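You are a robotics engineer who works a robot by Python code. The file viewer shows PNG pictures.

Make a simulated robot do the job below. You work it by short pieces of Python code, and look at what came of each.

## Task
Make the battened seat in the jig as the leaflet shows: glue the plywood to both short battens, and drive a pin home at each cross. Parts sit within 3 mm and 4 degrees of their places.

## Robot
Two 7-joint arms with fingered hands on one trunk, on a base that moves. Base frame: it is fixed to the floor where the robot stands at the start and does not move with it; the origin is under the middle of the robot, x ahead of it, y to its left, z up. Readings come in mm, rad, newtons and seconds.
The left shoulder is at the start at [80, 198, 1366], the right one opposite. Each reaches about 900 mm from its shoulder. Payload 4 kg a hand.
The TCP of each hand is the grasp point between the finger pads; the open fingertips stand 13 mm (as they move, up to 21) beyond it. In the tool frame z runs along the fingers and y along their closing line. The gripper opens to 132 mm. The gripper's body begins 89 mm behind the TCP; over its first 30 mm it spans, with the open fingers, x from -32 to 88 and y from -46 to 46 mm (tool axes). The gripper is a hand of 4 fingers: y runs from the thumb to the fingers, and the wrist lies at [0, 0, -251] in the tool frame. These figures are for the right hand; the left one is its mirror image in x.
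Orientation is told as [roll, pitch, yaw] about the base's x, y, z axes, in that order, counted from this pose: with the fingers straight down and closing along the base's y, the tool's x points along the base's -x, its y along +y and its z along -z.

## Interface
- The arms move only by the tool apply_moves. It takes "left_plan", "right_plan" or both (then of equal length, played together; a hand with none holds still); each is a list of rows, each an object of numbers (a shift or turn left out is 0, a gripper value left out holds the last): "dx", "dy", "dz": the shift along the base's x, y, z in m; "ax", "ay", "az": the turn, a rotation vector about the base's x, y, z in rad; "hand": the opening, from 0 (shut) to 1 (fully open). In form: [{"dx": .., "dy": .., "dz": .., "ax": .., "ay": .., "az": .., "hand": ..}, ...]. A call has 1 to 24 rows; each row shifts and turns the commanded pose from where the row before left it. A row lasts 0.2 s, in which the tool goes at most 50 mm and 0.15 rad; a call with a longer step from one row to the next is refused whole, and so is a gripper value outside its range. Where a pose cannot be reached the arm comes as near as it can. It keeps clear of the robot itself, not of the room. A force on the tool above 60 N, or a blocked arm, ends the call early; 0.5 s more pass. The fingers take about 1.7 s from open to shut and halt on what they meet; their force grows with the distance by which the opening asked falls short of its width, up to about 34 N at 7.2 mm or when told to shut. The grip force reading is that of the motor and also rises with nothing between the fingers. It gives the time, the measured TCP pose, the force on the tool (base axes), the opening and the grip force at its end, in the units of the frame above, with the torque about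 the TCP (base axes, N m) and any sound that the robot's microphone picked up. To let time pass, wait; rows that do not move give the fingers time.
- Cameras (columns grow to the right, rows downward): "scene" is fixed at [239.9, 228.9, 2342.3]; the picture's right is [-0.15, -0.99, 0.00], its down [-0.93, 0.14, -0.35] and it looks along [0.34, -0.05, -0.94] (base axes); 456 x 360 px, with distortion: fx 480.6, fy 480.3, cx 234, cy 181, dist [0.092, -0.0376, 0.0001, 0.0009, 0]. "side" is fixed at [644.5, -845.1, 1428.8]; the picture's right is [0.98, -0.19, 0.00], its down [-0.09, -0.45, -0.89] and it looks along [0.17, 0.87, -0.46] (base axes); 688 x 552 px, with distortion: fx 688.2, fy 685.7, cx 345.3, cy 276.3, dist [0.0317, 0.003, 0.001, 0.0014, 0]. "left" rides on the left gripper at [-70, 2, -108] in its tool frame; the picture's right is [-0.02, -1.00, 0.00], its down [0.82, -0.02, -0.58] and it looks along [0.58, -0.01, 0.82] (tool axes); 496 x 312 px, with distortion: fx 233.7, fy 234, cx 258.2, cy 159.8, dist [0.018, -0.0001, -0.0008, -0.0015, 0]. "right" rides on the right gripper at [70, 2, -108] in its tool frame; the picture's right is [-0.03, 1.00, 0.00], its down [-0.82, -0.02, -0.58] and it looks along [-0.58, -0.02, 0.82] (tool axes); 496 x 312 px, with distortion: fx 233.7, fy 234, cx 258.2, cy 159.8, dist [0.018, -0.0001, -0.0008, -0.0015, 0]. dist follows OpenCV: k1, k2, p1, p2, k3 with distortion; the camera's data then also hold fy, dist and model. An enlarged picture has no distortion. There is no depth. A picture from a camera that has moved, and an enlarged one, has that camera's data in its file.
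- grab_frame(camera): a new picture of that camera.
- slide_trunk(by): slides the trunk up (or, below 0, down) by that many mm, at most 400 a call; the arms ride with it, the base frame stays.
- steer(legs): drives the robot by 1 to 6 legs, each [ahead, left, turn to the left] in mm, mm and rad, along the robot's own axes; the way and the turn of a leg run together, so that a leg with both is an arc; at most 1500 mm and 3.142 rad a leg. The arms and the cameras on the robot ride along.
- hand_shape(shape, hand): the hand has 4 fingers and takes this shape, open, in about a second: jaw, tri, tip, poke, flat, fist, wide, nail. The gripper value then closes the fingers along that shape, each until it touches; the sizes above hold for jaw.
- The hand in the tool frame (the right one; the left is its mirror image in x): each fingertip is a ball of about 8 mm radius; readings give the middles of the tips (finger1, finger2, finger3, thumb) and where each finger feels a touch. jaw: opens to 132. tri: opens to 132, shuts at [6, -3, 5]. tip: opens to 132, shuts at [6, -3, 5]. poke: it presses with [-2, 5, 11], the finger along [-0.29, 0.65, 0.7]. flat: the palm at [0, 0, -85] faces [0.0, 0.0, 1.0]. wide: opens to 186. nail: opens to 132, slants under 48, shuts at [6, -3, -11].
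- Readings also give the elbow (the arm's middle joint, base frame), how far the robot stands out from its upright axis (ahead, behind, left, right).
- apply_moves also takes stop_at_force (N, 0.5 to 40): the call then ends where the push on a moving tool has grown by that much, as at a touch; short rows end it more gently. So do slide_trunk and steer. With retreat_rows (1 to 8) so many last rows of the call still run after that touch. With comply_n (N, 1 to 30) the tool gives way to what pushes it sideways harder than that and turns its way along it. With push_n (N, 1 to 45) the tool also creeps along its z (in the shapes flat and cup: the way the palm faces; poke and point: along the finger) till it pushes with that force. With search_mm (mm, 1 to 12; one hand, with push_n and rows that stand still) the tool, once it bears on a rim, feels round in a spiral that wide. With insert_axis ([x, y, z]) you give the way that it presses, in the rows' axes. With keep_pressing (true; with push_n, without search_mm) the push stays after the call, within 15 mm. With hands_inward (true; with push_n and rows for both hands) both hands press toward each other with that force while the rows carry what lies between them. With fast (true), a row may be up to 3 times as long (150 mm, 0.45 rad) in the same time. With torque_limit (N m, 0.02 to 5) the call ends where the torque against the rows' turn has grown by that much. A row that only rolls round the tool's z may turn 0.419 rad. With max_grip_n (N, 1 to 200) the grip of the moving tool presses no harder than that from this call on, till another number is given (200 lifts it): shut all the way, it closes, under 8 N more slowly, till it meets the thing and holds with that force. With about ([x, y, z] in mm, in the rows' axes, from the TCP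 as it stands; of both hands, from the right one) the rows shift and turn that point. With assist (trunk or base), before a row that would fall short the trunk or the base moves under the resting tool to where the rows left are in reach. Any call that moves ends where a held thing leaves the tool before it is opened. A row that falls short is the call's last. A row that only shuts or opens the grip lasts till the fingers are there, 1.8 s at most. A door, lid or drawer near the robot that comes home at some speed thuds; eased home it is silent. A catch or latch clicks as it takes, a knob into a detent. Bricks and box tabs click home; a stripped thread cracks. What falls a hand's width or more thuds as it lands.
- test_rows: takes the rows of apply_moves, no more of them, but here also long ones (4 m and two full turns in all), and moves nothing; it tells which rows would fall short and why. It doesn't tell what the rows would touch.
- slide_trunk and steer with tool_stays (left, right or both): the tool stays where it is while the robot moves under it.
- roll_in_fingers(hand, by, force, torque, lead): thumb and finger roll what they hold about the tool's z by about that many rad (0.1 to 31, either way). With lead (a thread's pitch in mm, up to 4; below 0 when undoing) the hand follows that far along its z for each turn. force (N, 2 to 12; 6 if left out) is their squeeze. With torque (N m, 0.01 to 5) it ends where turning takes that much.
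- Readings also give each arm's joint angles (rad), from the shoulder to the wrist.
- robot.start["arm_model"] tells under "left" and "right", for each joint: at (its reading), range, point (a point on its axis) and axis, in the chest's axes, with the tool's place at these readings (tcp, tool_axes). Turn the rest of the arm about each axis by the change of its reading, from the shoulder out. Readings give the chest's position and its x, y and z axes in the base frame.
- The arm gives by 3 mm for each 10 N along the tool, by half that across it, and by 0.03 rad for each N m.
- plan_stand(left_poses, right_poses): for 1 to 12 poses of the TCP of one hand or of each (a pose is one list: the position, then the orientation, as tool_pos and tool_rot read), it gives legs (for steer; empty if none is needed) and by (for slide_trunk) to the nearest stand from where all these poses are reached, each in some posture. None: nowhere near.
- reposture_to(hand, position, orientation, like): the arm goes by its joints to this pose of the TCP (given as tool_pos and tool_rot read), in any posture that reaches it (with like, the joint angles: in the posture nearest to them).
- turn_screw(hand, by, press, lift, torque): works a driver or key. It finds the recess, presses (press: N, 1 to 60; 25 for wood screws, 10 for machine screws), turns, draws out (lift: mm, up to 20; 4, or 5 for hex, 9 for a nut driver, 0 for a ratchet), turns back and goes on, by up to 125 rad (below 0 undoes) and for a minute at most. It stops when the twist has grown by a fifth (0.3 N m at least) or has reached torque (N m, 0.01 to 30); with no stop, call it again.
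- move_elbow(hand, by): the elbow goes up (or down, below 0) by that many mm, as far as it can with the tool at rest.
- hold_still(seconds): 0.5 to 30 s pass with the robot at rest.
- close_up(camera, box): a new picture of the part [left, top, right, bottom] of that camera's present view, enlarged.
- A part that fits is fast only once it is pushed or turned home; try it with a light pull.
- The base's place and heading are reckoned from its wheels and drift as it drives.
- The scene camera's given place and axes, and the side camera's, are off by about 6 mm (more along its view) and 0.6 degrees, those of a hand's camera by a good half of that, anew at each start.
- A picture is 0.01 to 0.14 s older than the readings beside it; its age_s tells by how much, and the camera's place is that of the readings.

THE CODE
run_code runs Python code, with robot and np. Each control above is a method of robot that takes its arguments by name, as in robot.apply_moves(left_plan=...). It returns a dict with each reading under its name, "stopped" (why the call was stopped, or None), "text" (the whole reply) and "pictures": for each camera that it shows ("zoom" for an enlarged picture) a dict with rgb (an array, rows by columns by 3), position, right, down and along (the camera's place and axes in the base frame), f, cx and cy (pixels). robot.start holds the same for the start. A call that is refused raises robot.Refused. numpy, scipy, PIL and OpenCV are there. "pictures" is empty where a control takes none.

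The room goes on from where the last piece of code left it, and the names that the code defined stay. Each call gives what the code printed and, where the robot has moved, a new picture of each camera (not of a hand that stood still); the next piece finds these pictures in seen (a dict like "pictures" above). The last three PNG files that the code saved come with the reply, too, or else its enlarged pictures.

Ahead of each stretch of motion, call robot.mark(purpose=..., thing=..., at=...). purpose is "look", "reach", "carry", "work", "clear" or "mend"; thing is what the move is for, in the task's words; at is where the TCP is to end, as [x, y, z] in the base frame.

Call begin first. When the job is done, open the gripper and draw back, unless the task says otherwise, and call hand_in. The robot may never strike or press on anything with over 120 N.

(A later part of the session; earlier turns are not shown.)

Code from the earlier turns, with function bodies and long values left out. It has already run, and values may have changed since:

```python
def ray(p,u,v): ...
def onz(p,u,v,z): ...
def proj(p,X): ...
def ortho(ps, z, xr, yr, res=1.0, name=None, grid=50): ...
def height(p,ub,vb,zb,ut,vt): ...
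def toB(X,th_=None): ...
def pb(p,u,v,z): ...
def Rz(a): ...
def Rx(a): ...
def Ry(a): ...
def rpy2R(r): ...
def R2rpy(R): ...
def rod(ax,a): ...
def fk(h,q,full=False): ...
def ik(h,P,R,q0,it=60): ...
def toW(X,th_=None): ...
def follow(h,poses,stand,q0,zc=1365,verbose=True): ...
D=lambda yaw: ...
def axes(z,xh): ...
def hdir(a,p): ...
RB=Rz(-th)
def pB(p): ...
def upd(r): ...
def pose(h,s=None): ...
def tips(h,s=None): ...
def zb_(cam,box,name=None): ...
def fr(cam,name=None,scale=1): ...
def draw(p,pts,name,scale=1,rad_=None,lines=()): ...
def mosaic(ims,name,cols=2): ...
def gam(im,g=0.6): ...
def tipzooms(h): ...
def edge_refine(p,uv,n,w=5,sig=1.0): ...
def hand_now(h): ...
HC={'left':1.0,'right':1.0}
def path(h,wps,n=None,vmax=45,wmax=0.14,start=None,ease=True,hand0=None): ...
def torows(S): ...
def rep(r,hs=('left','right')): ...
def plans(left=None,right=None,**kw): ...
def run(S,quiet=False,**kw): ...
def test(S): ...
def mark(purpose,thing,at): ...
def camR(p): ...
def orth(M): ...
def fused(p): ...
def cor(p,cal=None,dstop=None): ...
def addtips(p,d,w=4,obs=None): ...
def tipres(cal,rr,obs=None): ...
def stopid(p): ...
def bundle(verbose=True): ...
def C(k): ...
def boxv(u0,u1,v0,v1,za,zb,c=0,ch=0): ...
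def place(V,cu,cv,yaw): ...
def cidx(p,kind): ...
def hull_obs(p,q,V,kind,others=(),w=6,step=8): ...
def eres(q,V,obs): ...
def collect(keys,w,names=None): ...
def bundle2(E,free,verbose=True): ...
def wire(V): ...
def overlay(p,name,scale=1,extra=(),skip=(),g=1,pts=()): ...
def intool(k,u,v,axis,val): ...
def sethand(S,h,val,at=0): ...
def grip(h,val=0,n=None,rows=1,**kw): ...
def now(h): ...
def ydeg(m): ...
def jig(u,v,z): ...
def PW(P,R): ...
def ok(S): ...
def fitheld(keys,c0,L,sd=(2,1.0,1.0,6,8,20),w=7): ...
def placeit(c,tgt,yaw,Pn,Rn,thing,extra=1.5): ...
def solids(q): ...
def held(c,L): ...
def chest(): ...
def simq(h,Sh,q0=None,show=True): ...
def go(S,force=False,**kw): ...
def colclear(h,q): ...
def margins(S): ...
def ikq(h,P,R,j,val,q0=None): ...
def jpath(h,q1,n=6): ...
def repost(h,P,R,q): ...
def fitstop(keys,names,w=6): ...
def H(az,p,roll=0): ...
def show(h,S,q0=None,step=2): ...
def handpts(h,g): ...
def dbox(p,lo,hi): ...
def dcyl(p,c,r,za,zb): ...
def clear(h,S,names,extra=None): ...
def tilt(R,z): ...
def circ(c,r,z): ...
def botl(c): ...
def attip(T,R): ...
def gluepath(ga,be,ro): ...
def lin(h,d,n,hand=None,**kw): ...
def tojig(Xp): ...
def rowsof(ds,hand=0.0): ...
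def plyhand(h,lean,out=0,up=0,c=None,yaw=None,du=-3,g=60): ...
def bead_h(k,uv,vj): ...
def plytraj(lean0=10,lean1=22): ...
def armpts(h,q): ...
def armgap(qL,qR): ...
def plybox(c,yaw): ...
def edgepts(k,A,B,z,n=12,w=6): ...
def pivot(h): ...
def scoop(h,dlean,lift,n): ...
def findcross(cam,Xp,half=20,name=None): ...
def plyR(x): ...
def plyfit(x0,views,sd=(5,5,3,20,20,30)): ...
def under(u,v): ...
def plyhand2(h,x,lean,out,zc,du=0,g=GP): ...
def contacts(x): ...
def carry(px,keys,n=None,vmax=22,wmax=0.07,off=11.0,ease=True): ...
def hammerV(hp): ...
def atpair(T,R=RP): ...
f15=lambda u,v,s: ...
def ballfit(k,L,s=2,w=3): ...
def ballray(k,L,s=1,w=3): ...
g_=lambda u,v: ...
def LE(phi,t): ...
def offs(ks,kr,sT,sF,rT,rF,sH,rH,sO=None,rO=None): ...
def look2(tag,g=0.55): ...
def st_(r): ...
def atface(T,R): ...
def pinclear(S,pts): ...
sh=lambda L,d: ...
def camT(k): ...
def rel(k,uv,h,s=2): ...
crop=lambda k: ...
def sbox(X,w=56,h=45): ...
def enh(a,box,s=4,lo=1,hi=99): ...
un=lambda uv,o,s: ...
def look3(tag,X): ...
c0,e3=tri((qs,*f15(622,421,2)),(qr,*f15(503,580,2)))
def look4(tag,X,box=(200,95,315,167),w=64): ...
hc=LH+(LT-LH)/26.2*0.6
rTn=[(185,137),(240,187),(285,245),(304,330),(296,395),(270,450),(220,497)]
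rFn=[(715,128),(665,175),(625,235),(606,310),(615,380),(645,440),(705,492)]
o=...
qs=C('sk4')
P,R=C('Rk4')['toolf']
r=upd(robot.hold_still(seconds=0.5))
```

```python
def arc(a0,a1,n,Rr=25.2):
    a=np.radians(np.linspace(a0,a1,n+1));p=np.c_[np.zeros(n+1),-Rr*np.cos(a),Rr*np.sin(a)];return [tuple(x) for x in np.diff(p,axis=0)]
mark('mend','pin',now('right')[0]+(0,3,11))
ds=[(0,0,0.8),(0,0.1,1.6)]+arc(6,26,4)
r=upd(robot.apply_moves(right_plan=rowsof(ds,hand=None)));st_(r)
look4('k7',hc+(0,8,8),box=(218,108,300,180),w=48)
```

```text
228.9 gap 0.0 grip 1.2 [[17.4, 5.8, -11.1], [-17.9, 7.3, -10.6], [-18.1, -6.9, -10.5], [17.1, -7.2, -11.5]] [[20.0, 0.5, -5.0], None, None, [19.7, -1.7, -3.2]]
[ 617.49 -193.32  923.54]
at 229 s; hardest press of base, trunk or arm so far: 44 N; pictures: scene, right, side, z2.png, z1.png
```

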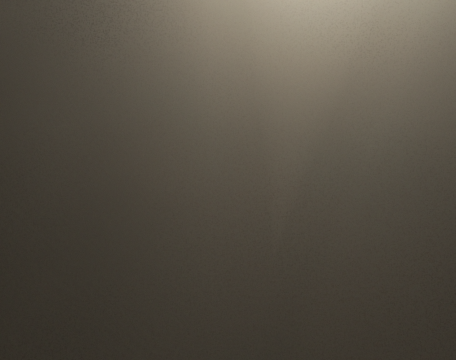

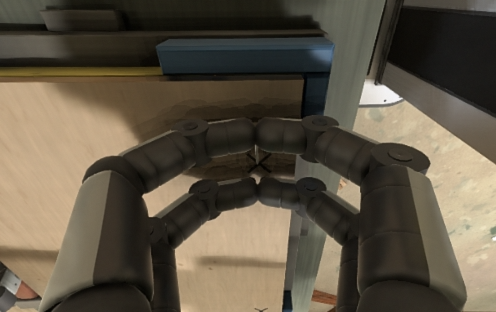

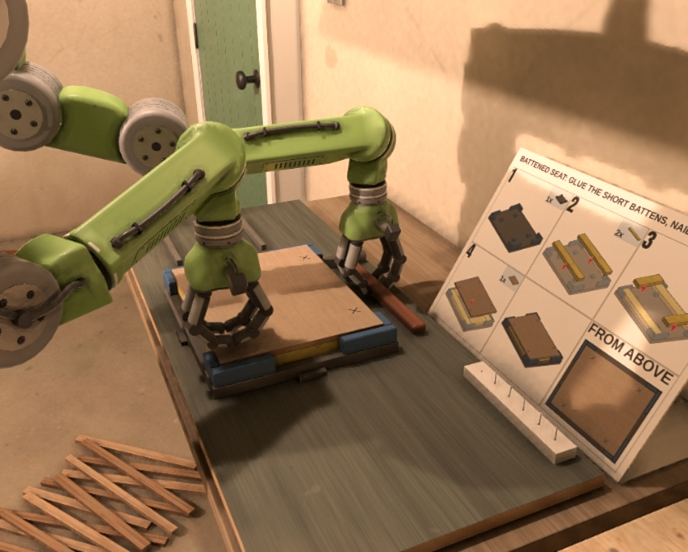

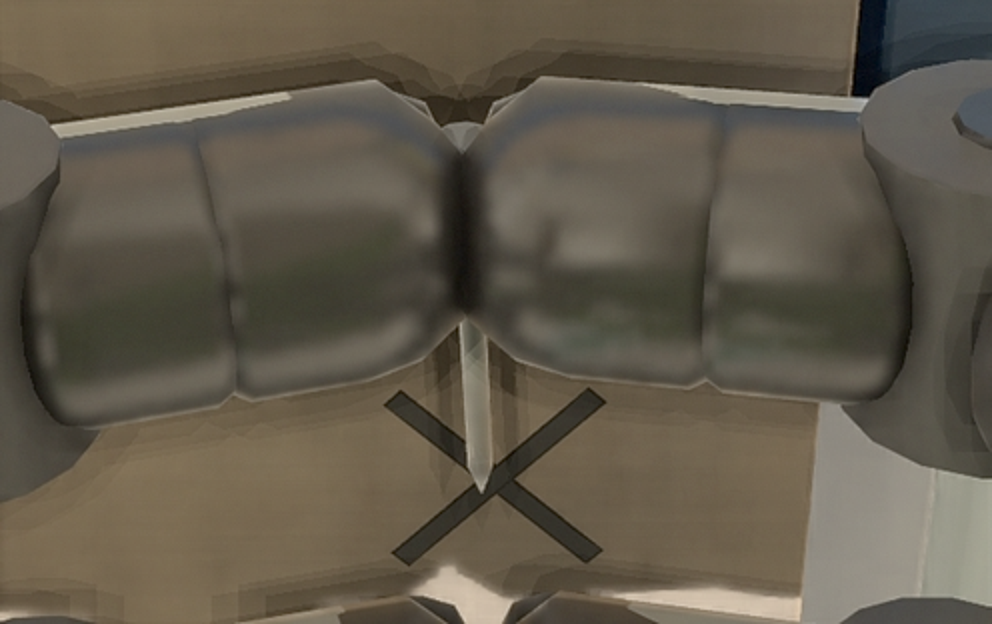

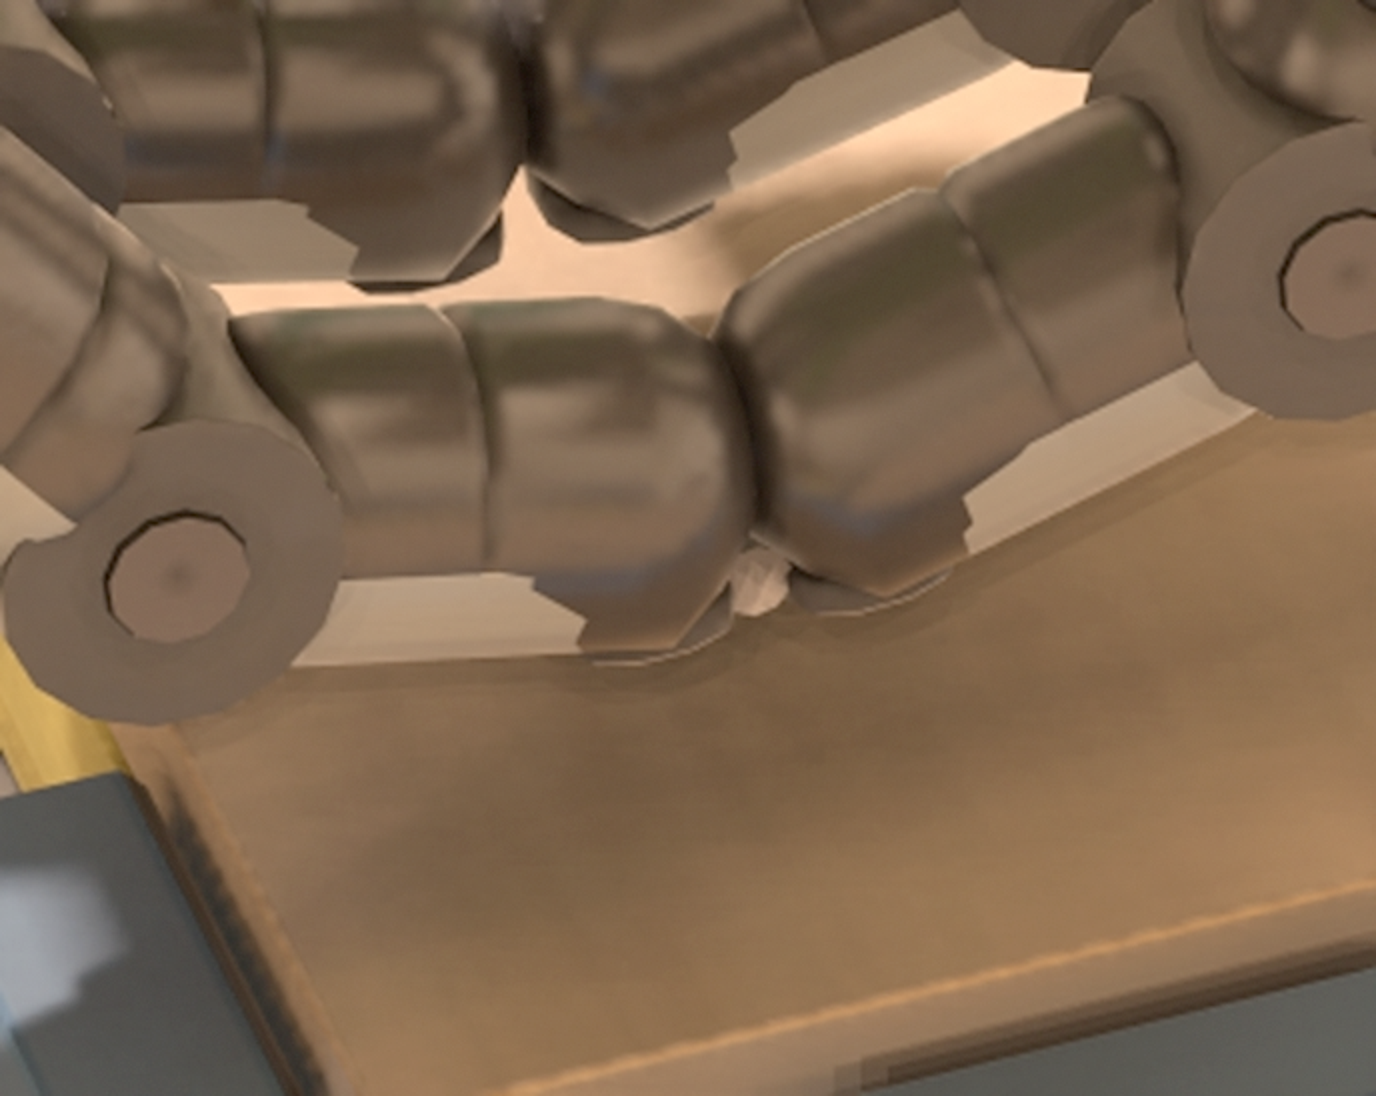

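```python
mark('mend','pin',now('right')[0]+(0,-2.6,-11))
back=[tuple(-np.array(x)) for x in ds[::-1]];tot=np.sum(back,0);print(tot)
rows=rowsof([tot*a for a in(.2,.35,.3,.12)]+[tot*0.03+np.array([0,0,-0.3])],hand=None)
r=upd(robot.apply_moves(right_plan=rows+[{'hand':6/132}]));HC['right']=6/132;st_(r)
look4('k8',hc+(0,0,4),box=(228,108,290,160),w=48)
```

```text
[  0.    -2.51 -10.81]
230.9 gap 5.1 grip 0.1 [[17.4, 11.6, -11.3], [-17.4, 11.3, -11.3], [-18.2, -11.0, -10.7], [18.1, -11.3, -10.5]] None
[ 616.8  -195.82  913.45]
at 231 s; hardest press of base, trunk or arm so far: 44 N; pictures: scene, right, side, z2.png, z1.png
```

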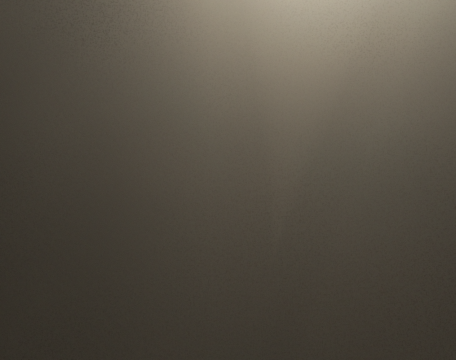

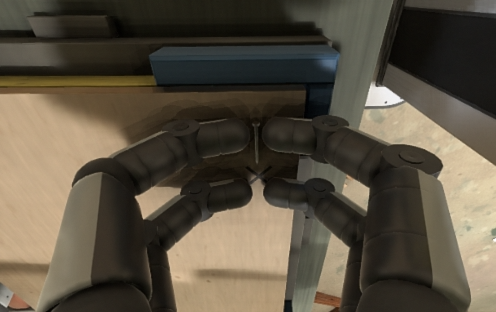

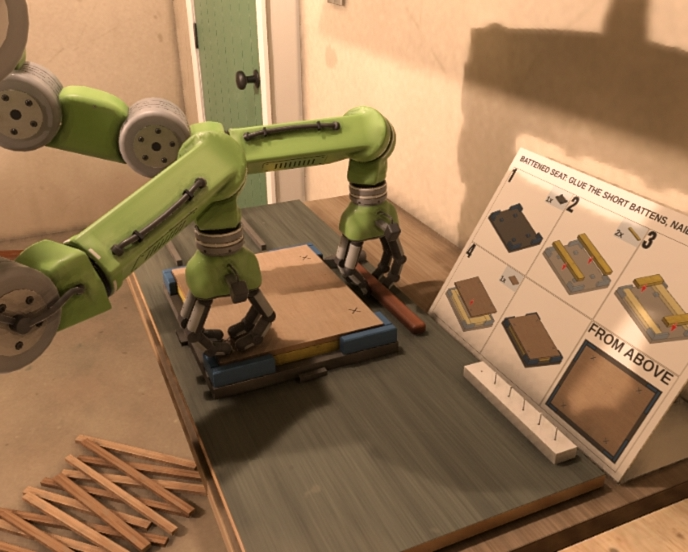

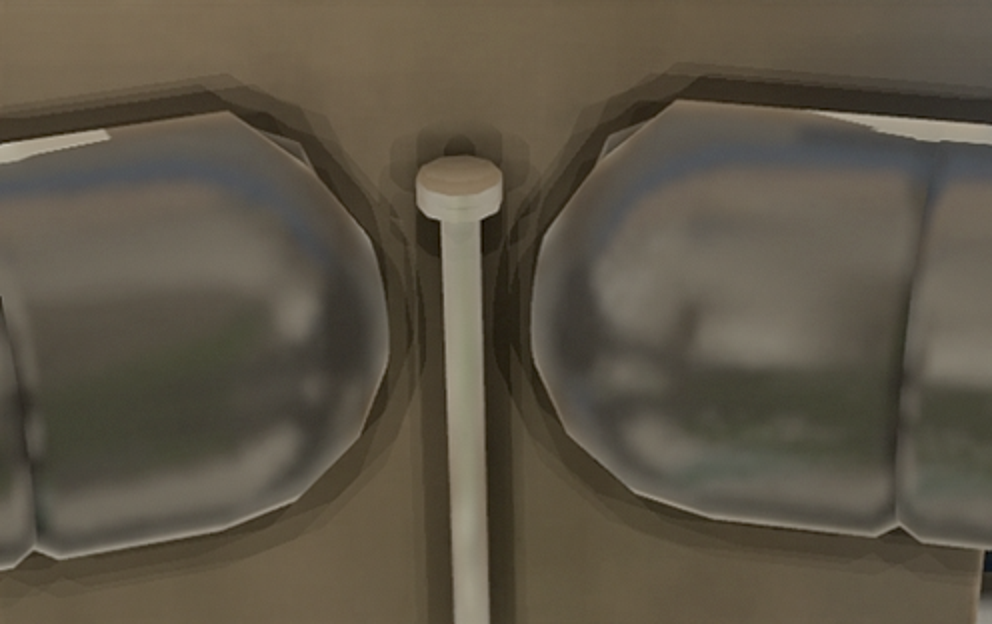

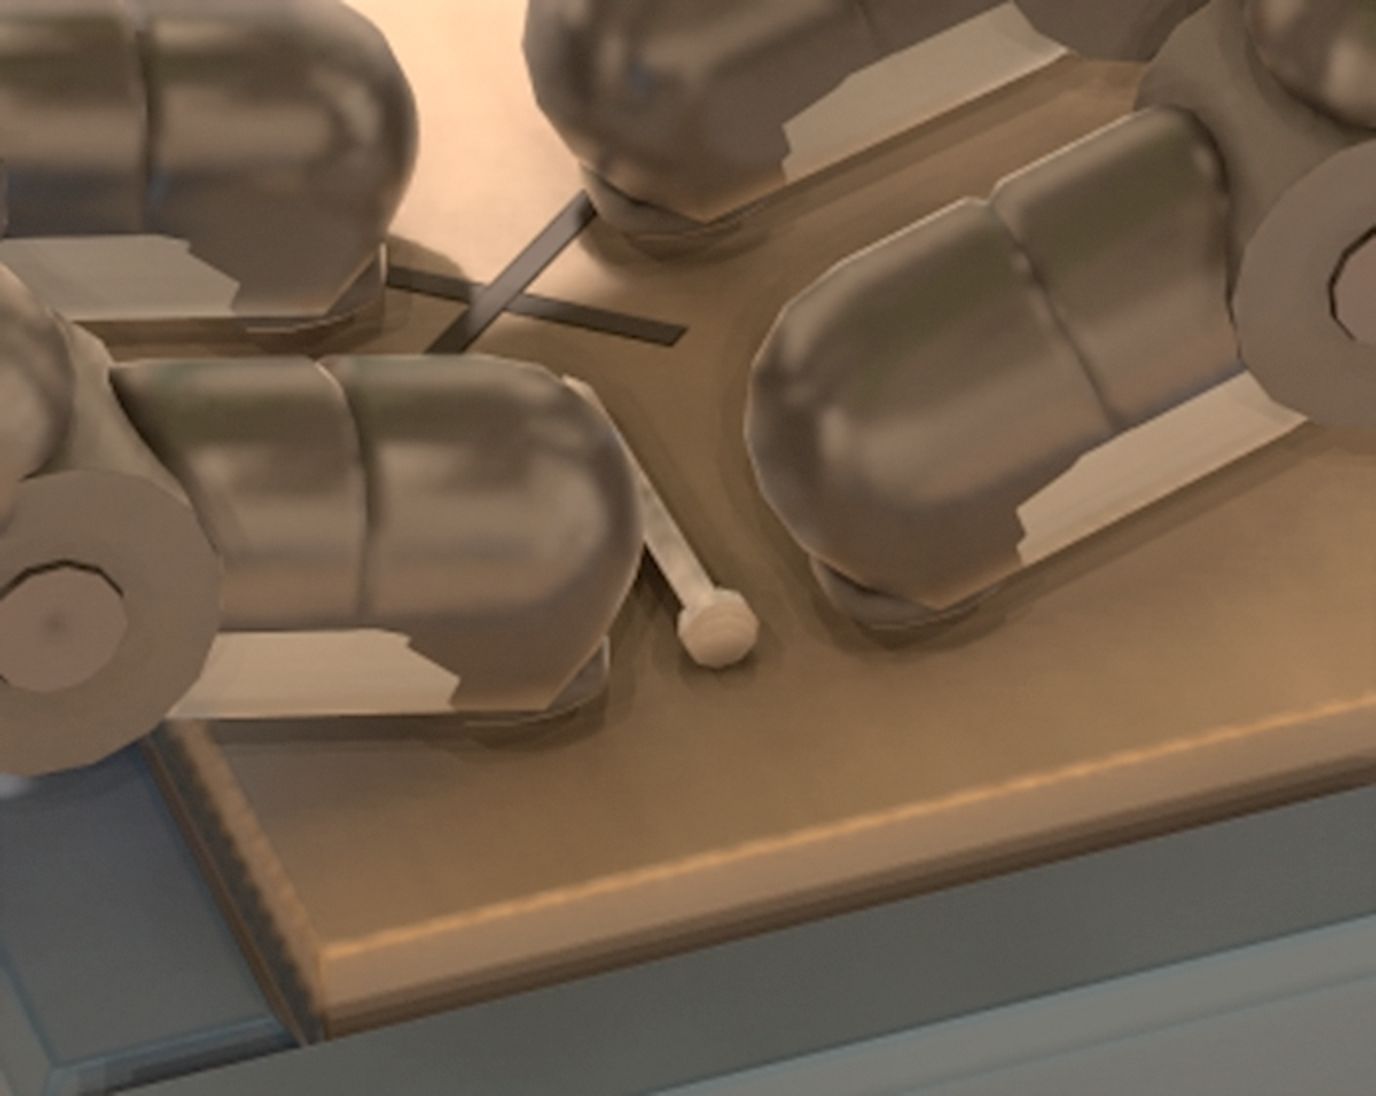

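```python
r=upd(robot.apply_moves(right_plan=rowsof([(0.1,1.8,-0.5),(0,1.1,-1.0),(0,0,-0.8),(0,0,0),(0,0,0),(0,0,0)],hand=None)));st_(r);print(RB@np.array(r['right_mean force']),now('right')[0])
r=upd(robot.apply_moves(right_plan=[{'hand':0.0}],max_grip_n=2.5));HC['right']=0;st_(r)
r=upd(robot.hold_still(seconds=0.5));st_(r);print(RB@np.array(r['right_mean force']))
look4('k9',hc+(0,0,4),box=(218,108,300,180),w=48)
```

```text
232.3 gap 5.8 grip 0.0 [[17.4, 11.6, -11.3], [-17.4, 11.3, -11.3], [-18.2, -11.0, -10.7], [18.1, -11.3, -10.5]] [[18.3, 11.2, -2.6], [-17.5, 10.5, -3.1], [-17.6, -10.8, -2.8], [18.1, -10.7, -3.4]]
[0.2  0.2  2.58] [ 618.   -192.94  911.57]
233.0 gap 0.0 grip 2.4 [[17.9, 7.4, -11.2], [-17.5, 6.6, -11.0], [-18.1, -6.6, -10.9], [17.7, -6.4, -11.3]] None
233.5 gap 0.0 grip 2.6 [[17.9, 7.4, -11.2], [-17.5, 6.6, -11.0], [-18.0, -6.2, -11.2], [17.7, -6.4, -11.3]] None
[0.16 0.23 2.81]
[ 617.75 -193.    911.4 ]
at 234 s; hardest press of base, trunk or arm so far: 44 N; pictures: scene, right, side, z2.png, z1.png
```

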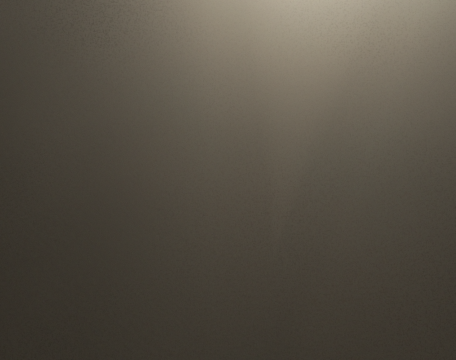

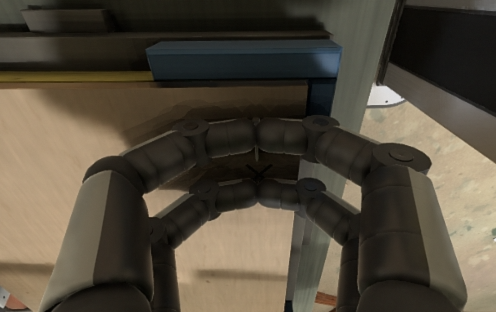

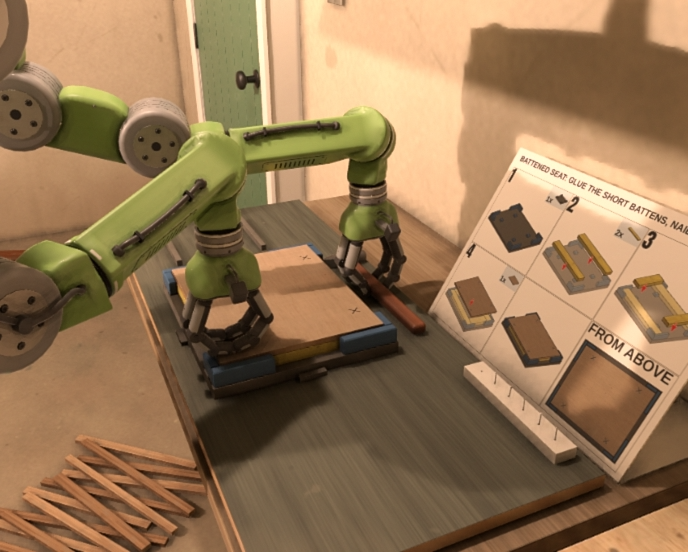

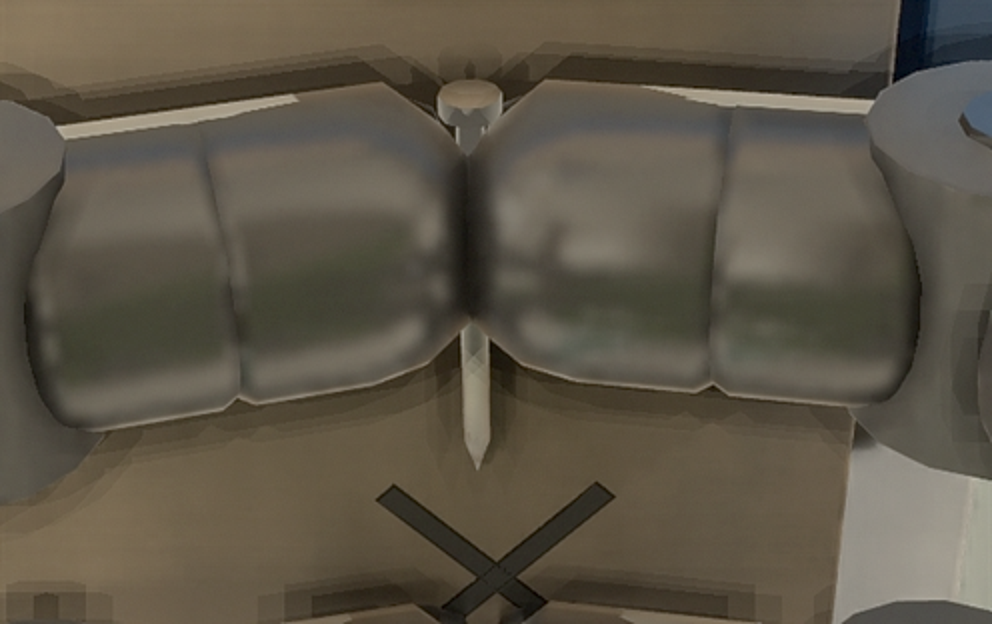

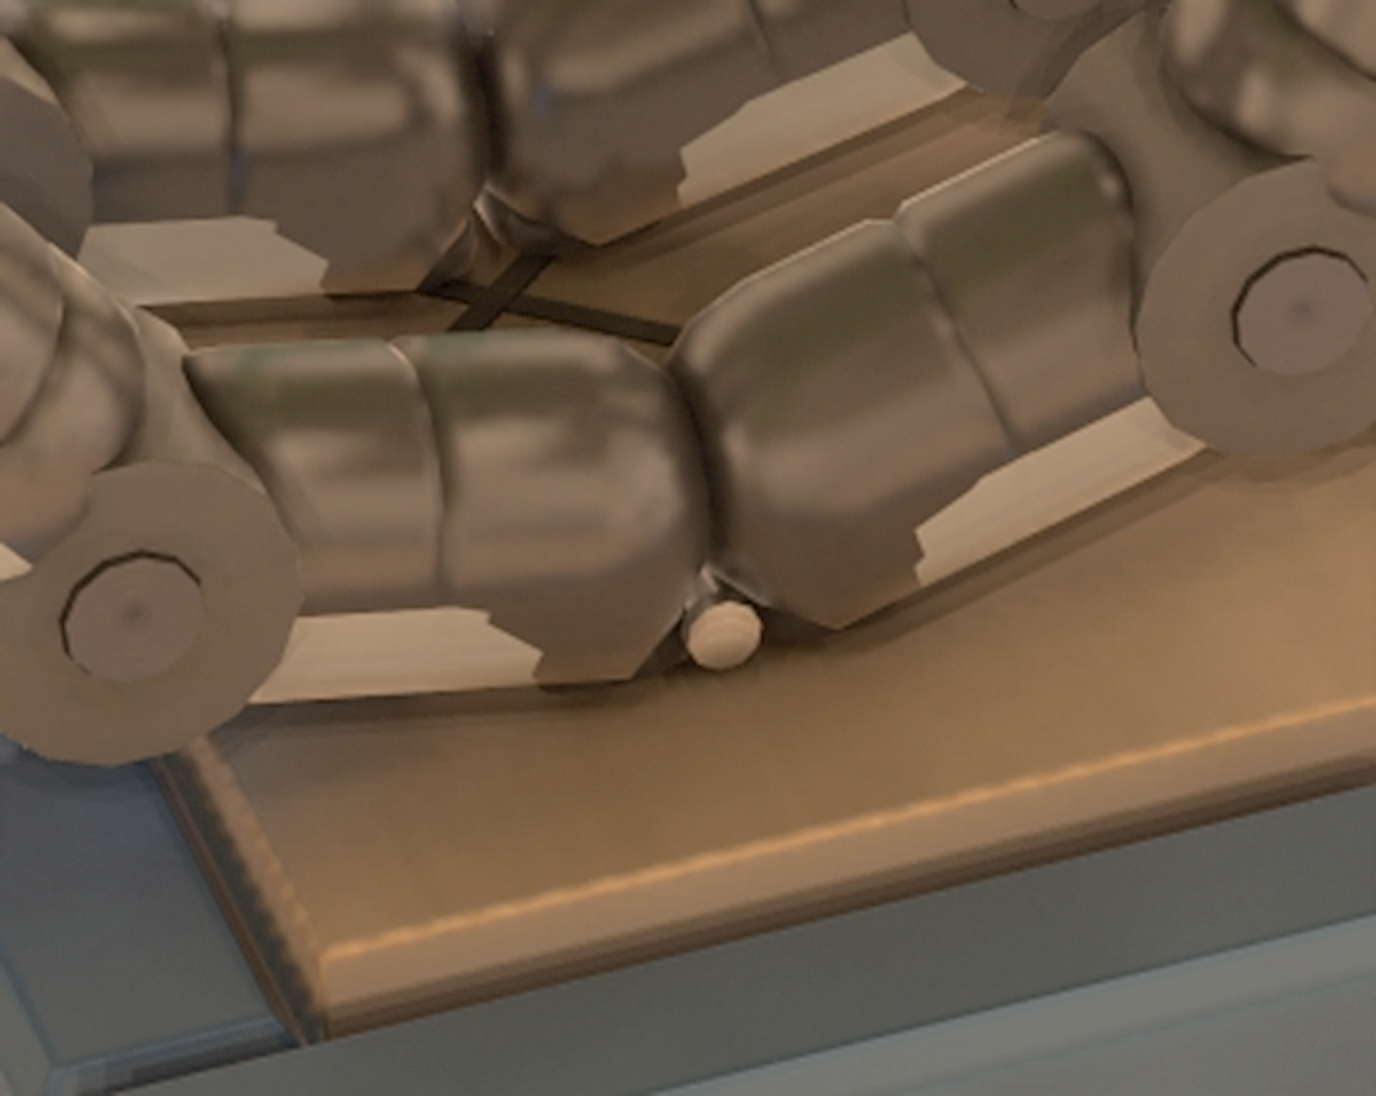

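```python
mark('mend','pin',now('right')[0]+(0,3,12))
ds=[(0,0,0.8),(0,0,0.8),(0,0.05,1.2)]+arc(4,30,4,21.8)
r=upd(robot.apply_moves(right_plan=rowsof(ds,hand=None)));st_(r)
look4('k10',hc+(0,8,8),box=(218,108,300,180),w=48)
```

```text
235.2 gap 0.0 grip 2.0 [[17.9, 7.4, -11.2], [-17.5, 6.6, -11.0], [-18.0, -6.2, -11.2], [17.7, -6.4, -11.3]] None
[ 617.44 -190.14  922.41]
at 235 s; hardest press of base, trunk or arm so far: 44 N; pictures: scene, right, side, z2.png, z1.png
```

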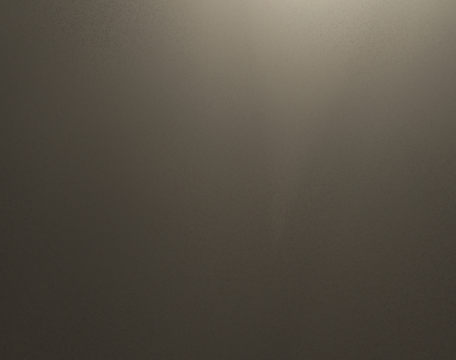

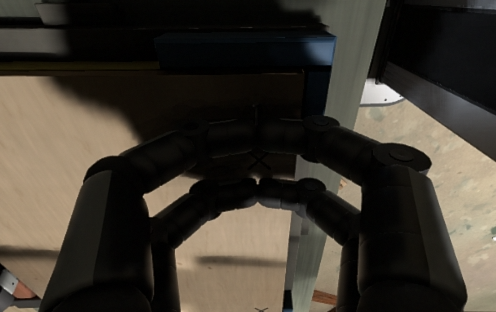

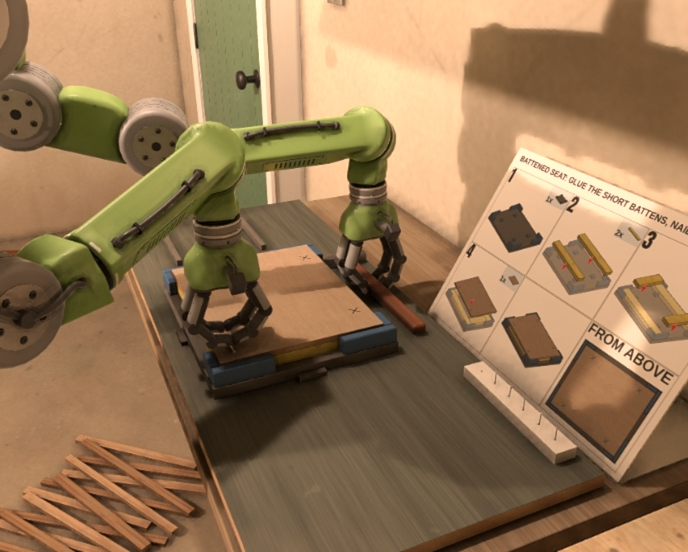

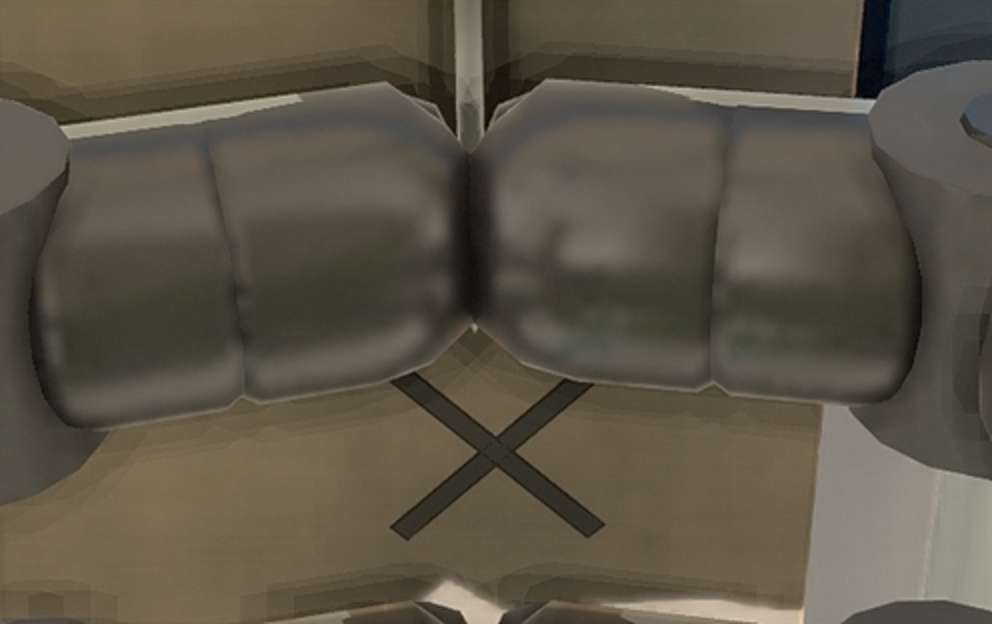

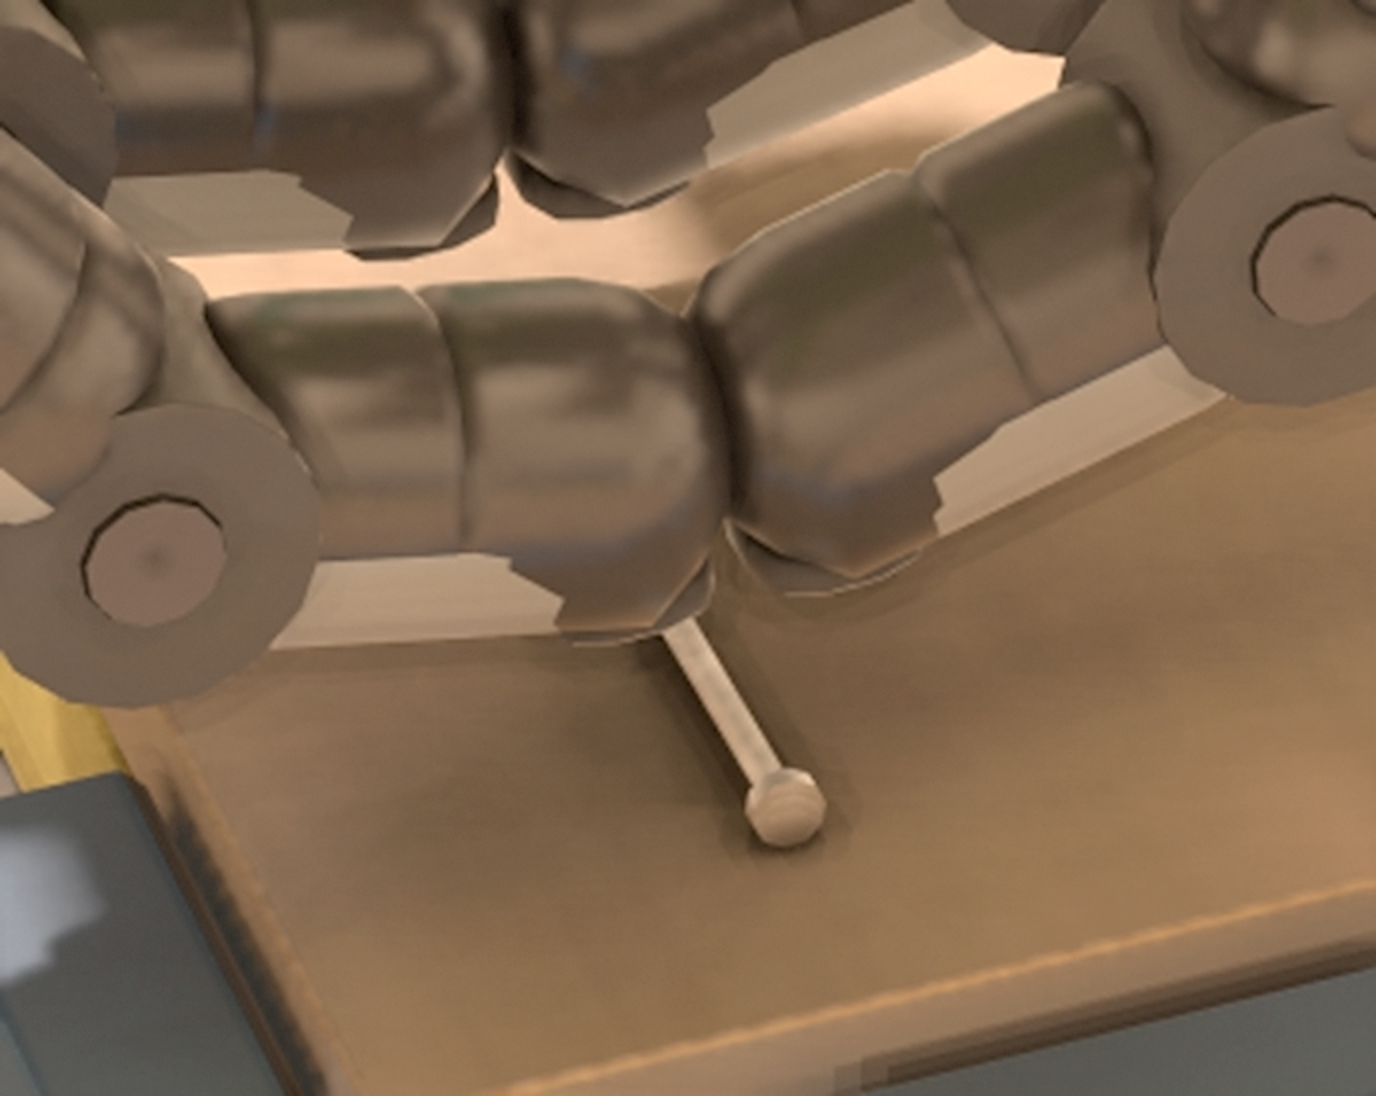

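```python
print(onz(C('sk10'),*f15(786,811,2),913.55),onz(C('sk9'),*f15(725,637,2),913.55))
mark('mend','pin',now('right')[0]+(0,-3,-11))
tot=-np.sum(ds,0);print(tot)
rows=rowsof([tot*a for a in(.12,.25,.3,.2,.09,.04)]+[(0,0,-0.5),(0,0,0),(0,0,0),(0,0,0)],hand=6/132)
r=upd(robot.apply_moves(right_plan=rows));HC['right']=6/132;st_(r);print(RB@np.array(r['right_mean force']),now('right')[0])
look4('k11',hc+(0,0,4),box=(228,108,290,160),w=48)
```

```text
[ 618.07 -215.76  913.55] [ 617.94 -215.49  913.55]
[ -0.    -2.92 -12.18]
237.3 gap 6.4 grip 0.0 [[17.9, 11.0, -11.1], [-17.6, 10.3, -10.9], [-17.9, -10.6, -10.9], [18.3, -11.5, -10.9]] [[18.0, 10.9, -2.4], [-17.9, 12.1, -2.8], [-16.9, -10.5, -2.4], [18.2, -11.0, -4.1]]
[-0.19  0.33  3.32] [ 617.86 -192.84  911.47]
[ 617.86 -192.84  911.47]
at 237 s; hardest press of base, trunk or arm so far: 44 N; pictures: scene, right, side, z2.png, z1.png
```

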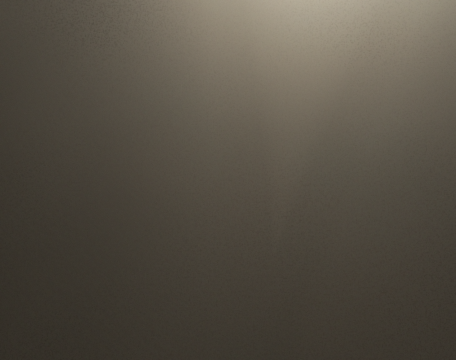

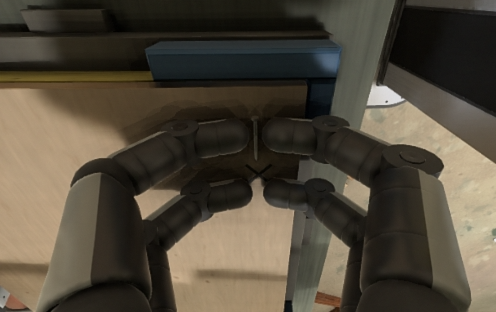

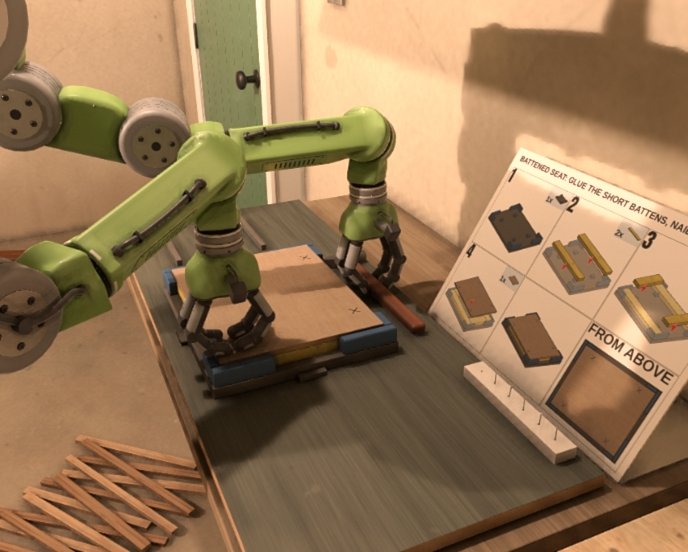

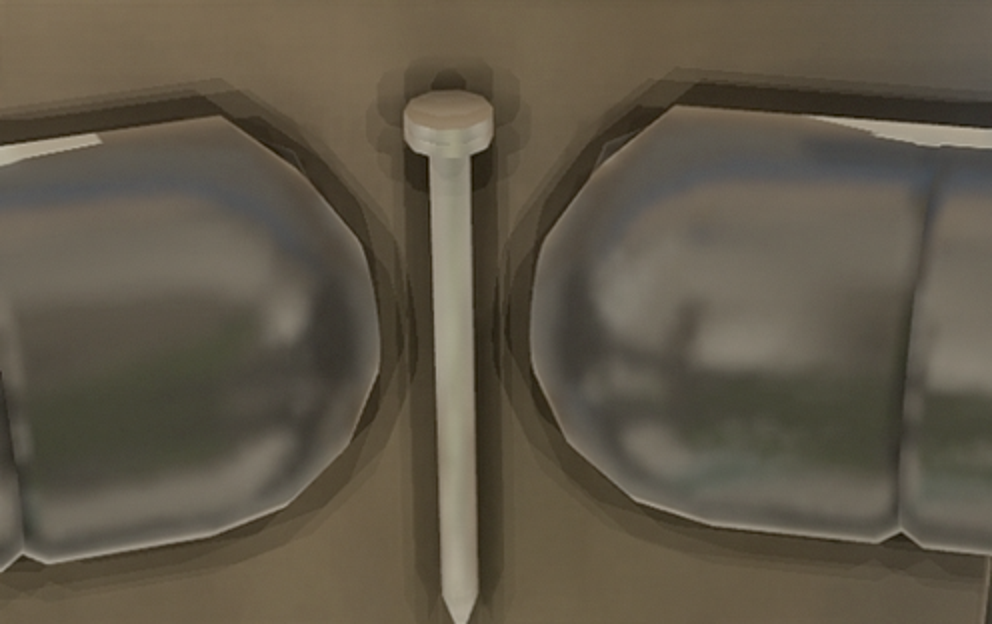

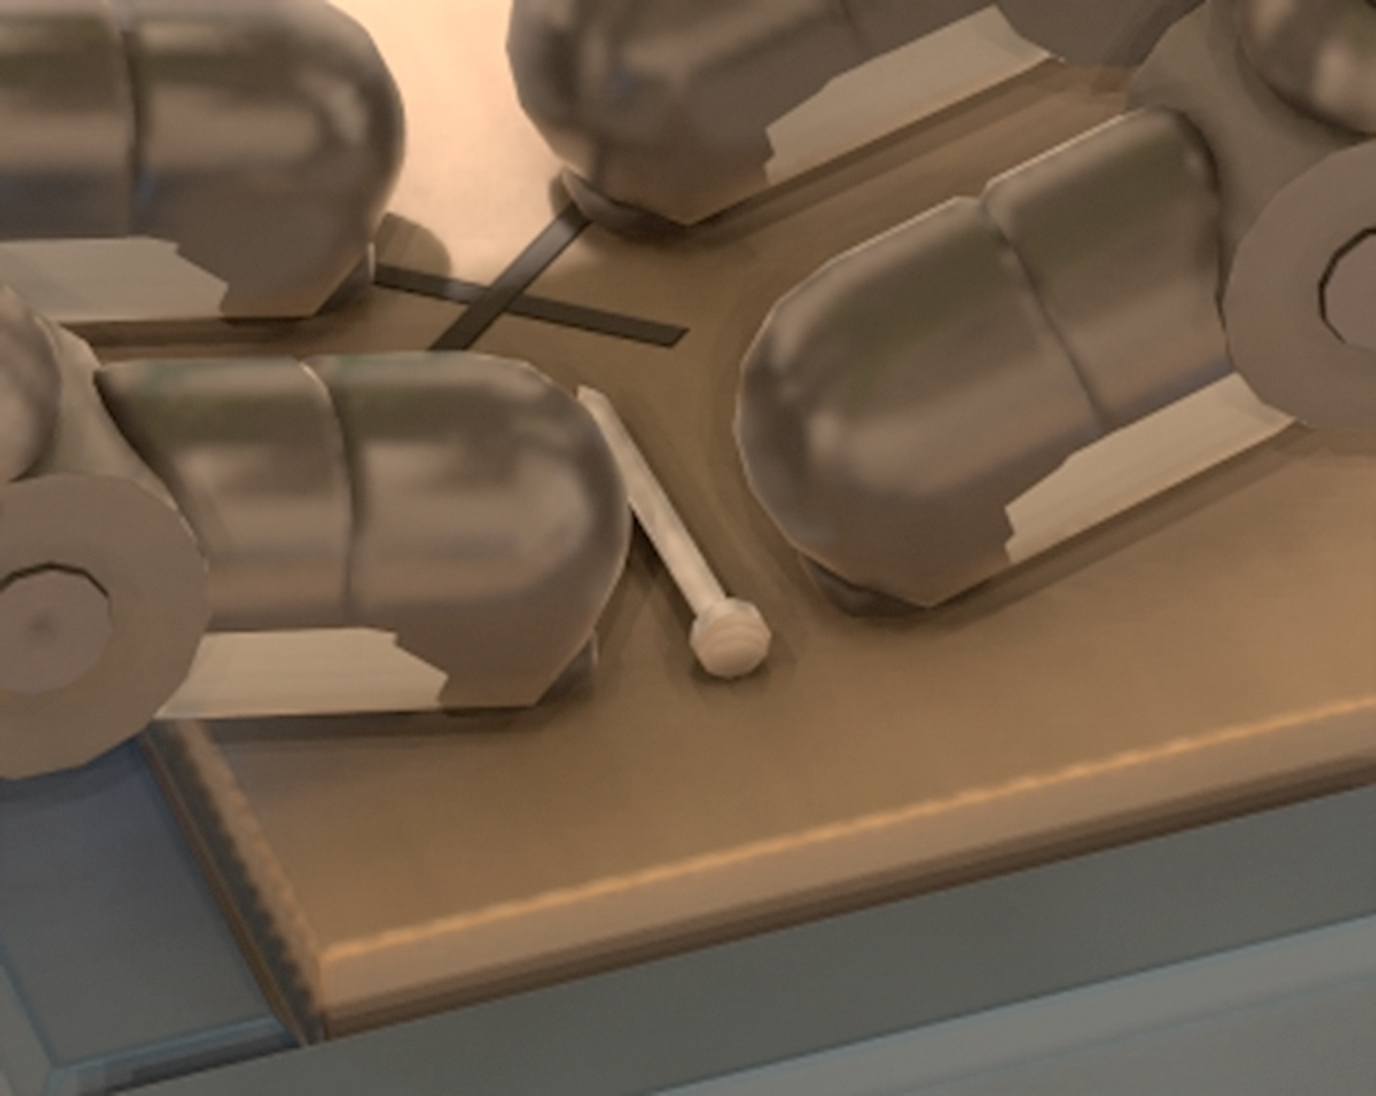

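```python
r=upd(robot.apply_moves(right_plan=[{'hand':0.0}],max_grip_n=5));HC['right']=0;st_(r)
r=upd(robot.hold_still(seconds=0.5));st_(r);print(RB@np.array(r['right_mean force']))
look4('k12',hc+(0,0,4),box=(218,108,300,180),w=48)
```

```text
238.0 gap 0.1 grip 5.5 [[18.4, 6.2, -11.3], [-18.3, 7.6, -11.0], [-17.9, -7.4, -10.6], [18.4, -7.1, -10.7]] None
238.5 gap 0.1 grip 4.5 [[17.8, 5.4, -12.0], [-17.6, 6.7, -12.2], [-18.1, -6.2, -11.4], [18.0, -5.7, -12.8]] [[17.8, -0.3, -4.7], None, None, [17.4, -1.2, -4.3]]
[-0.04 -0.27  2.5 ]
[ 617.53 -192.77  910.27]
at 239 s; hardest press of base, trunk or arm so far: 44 N; pictures: scene, right, side, z2.png, z1.png
```

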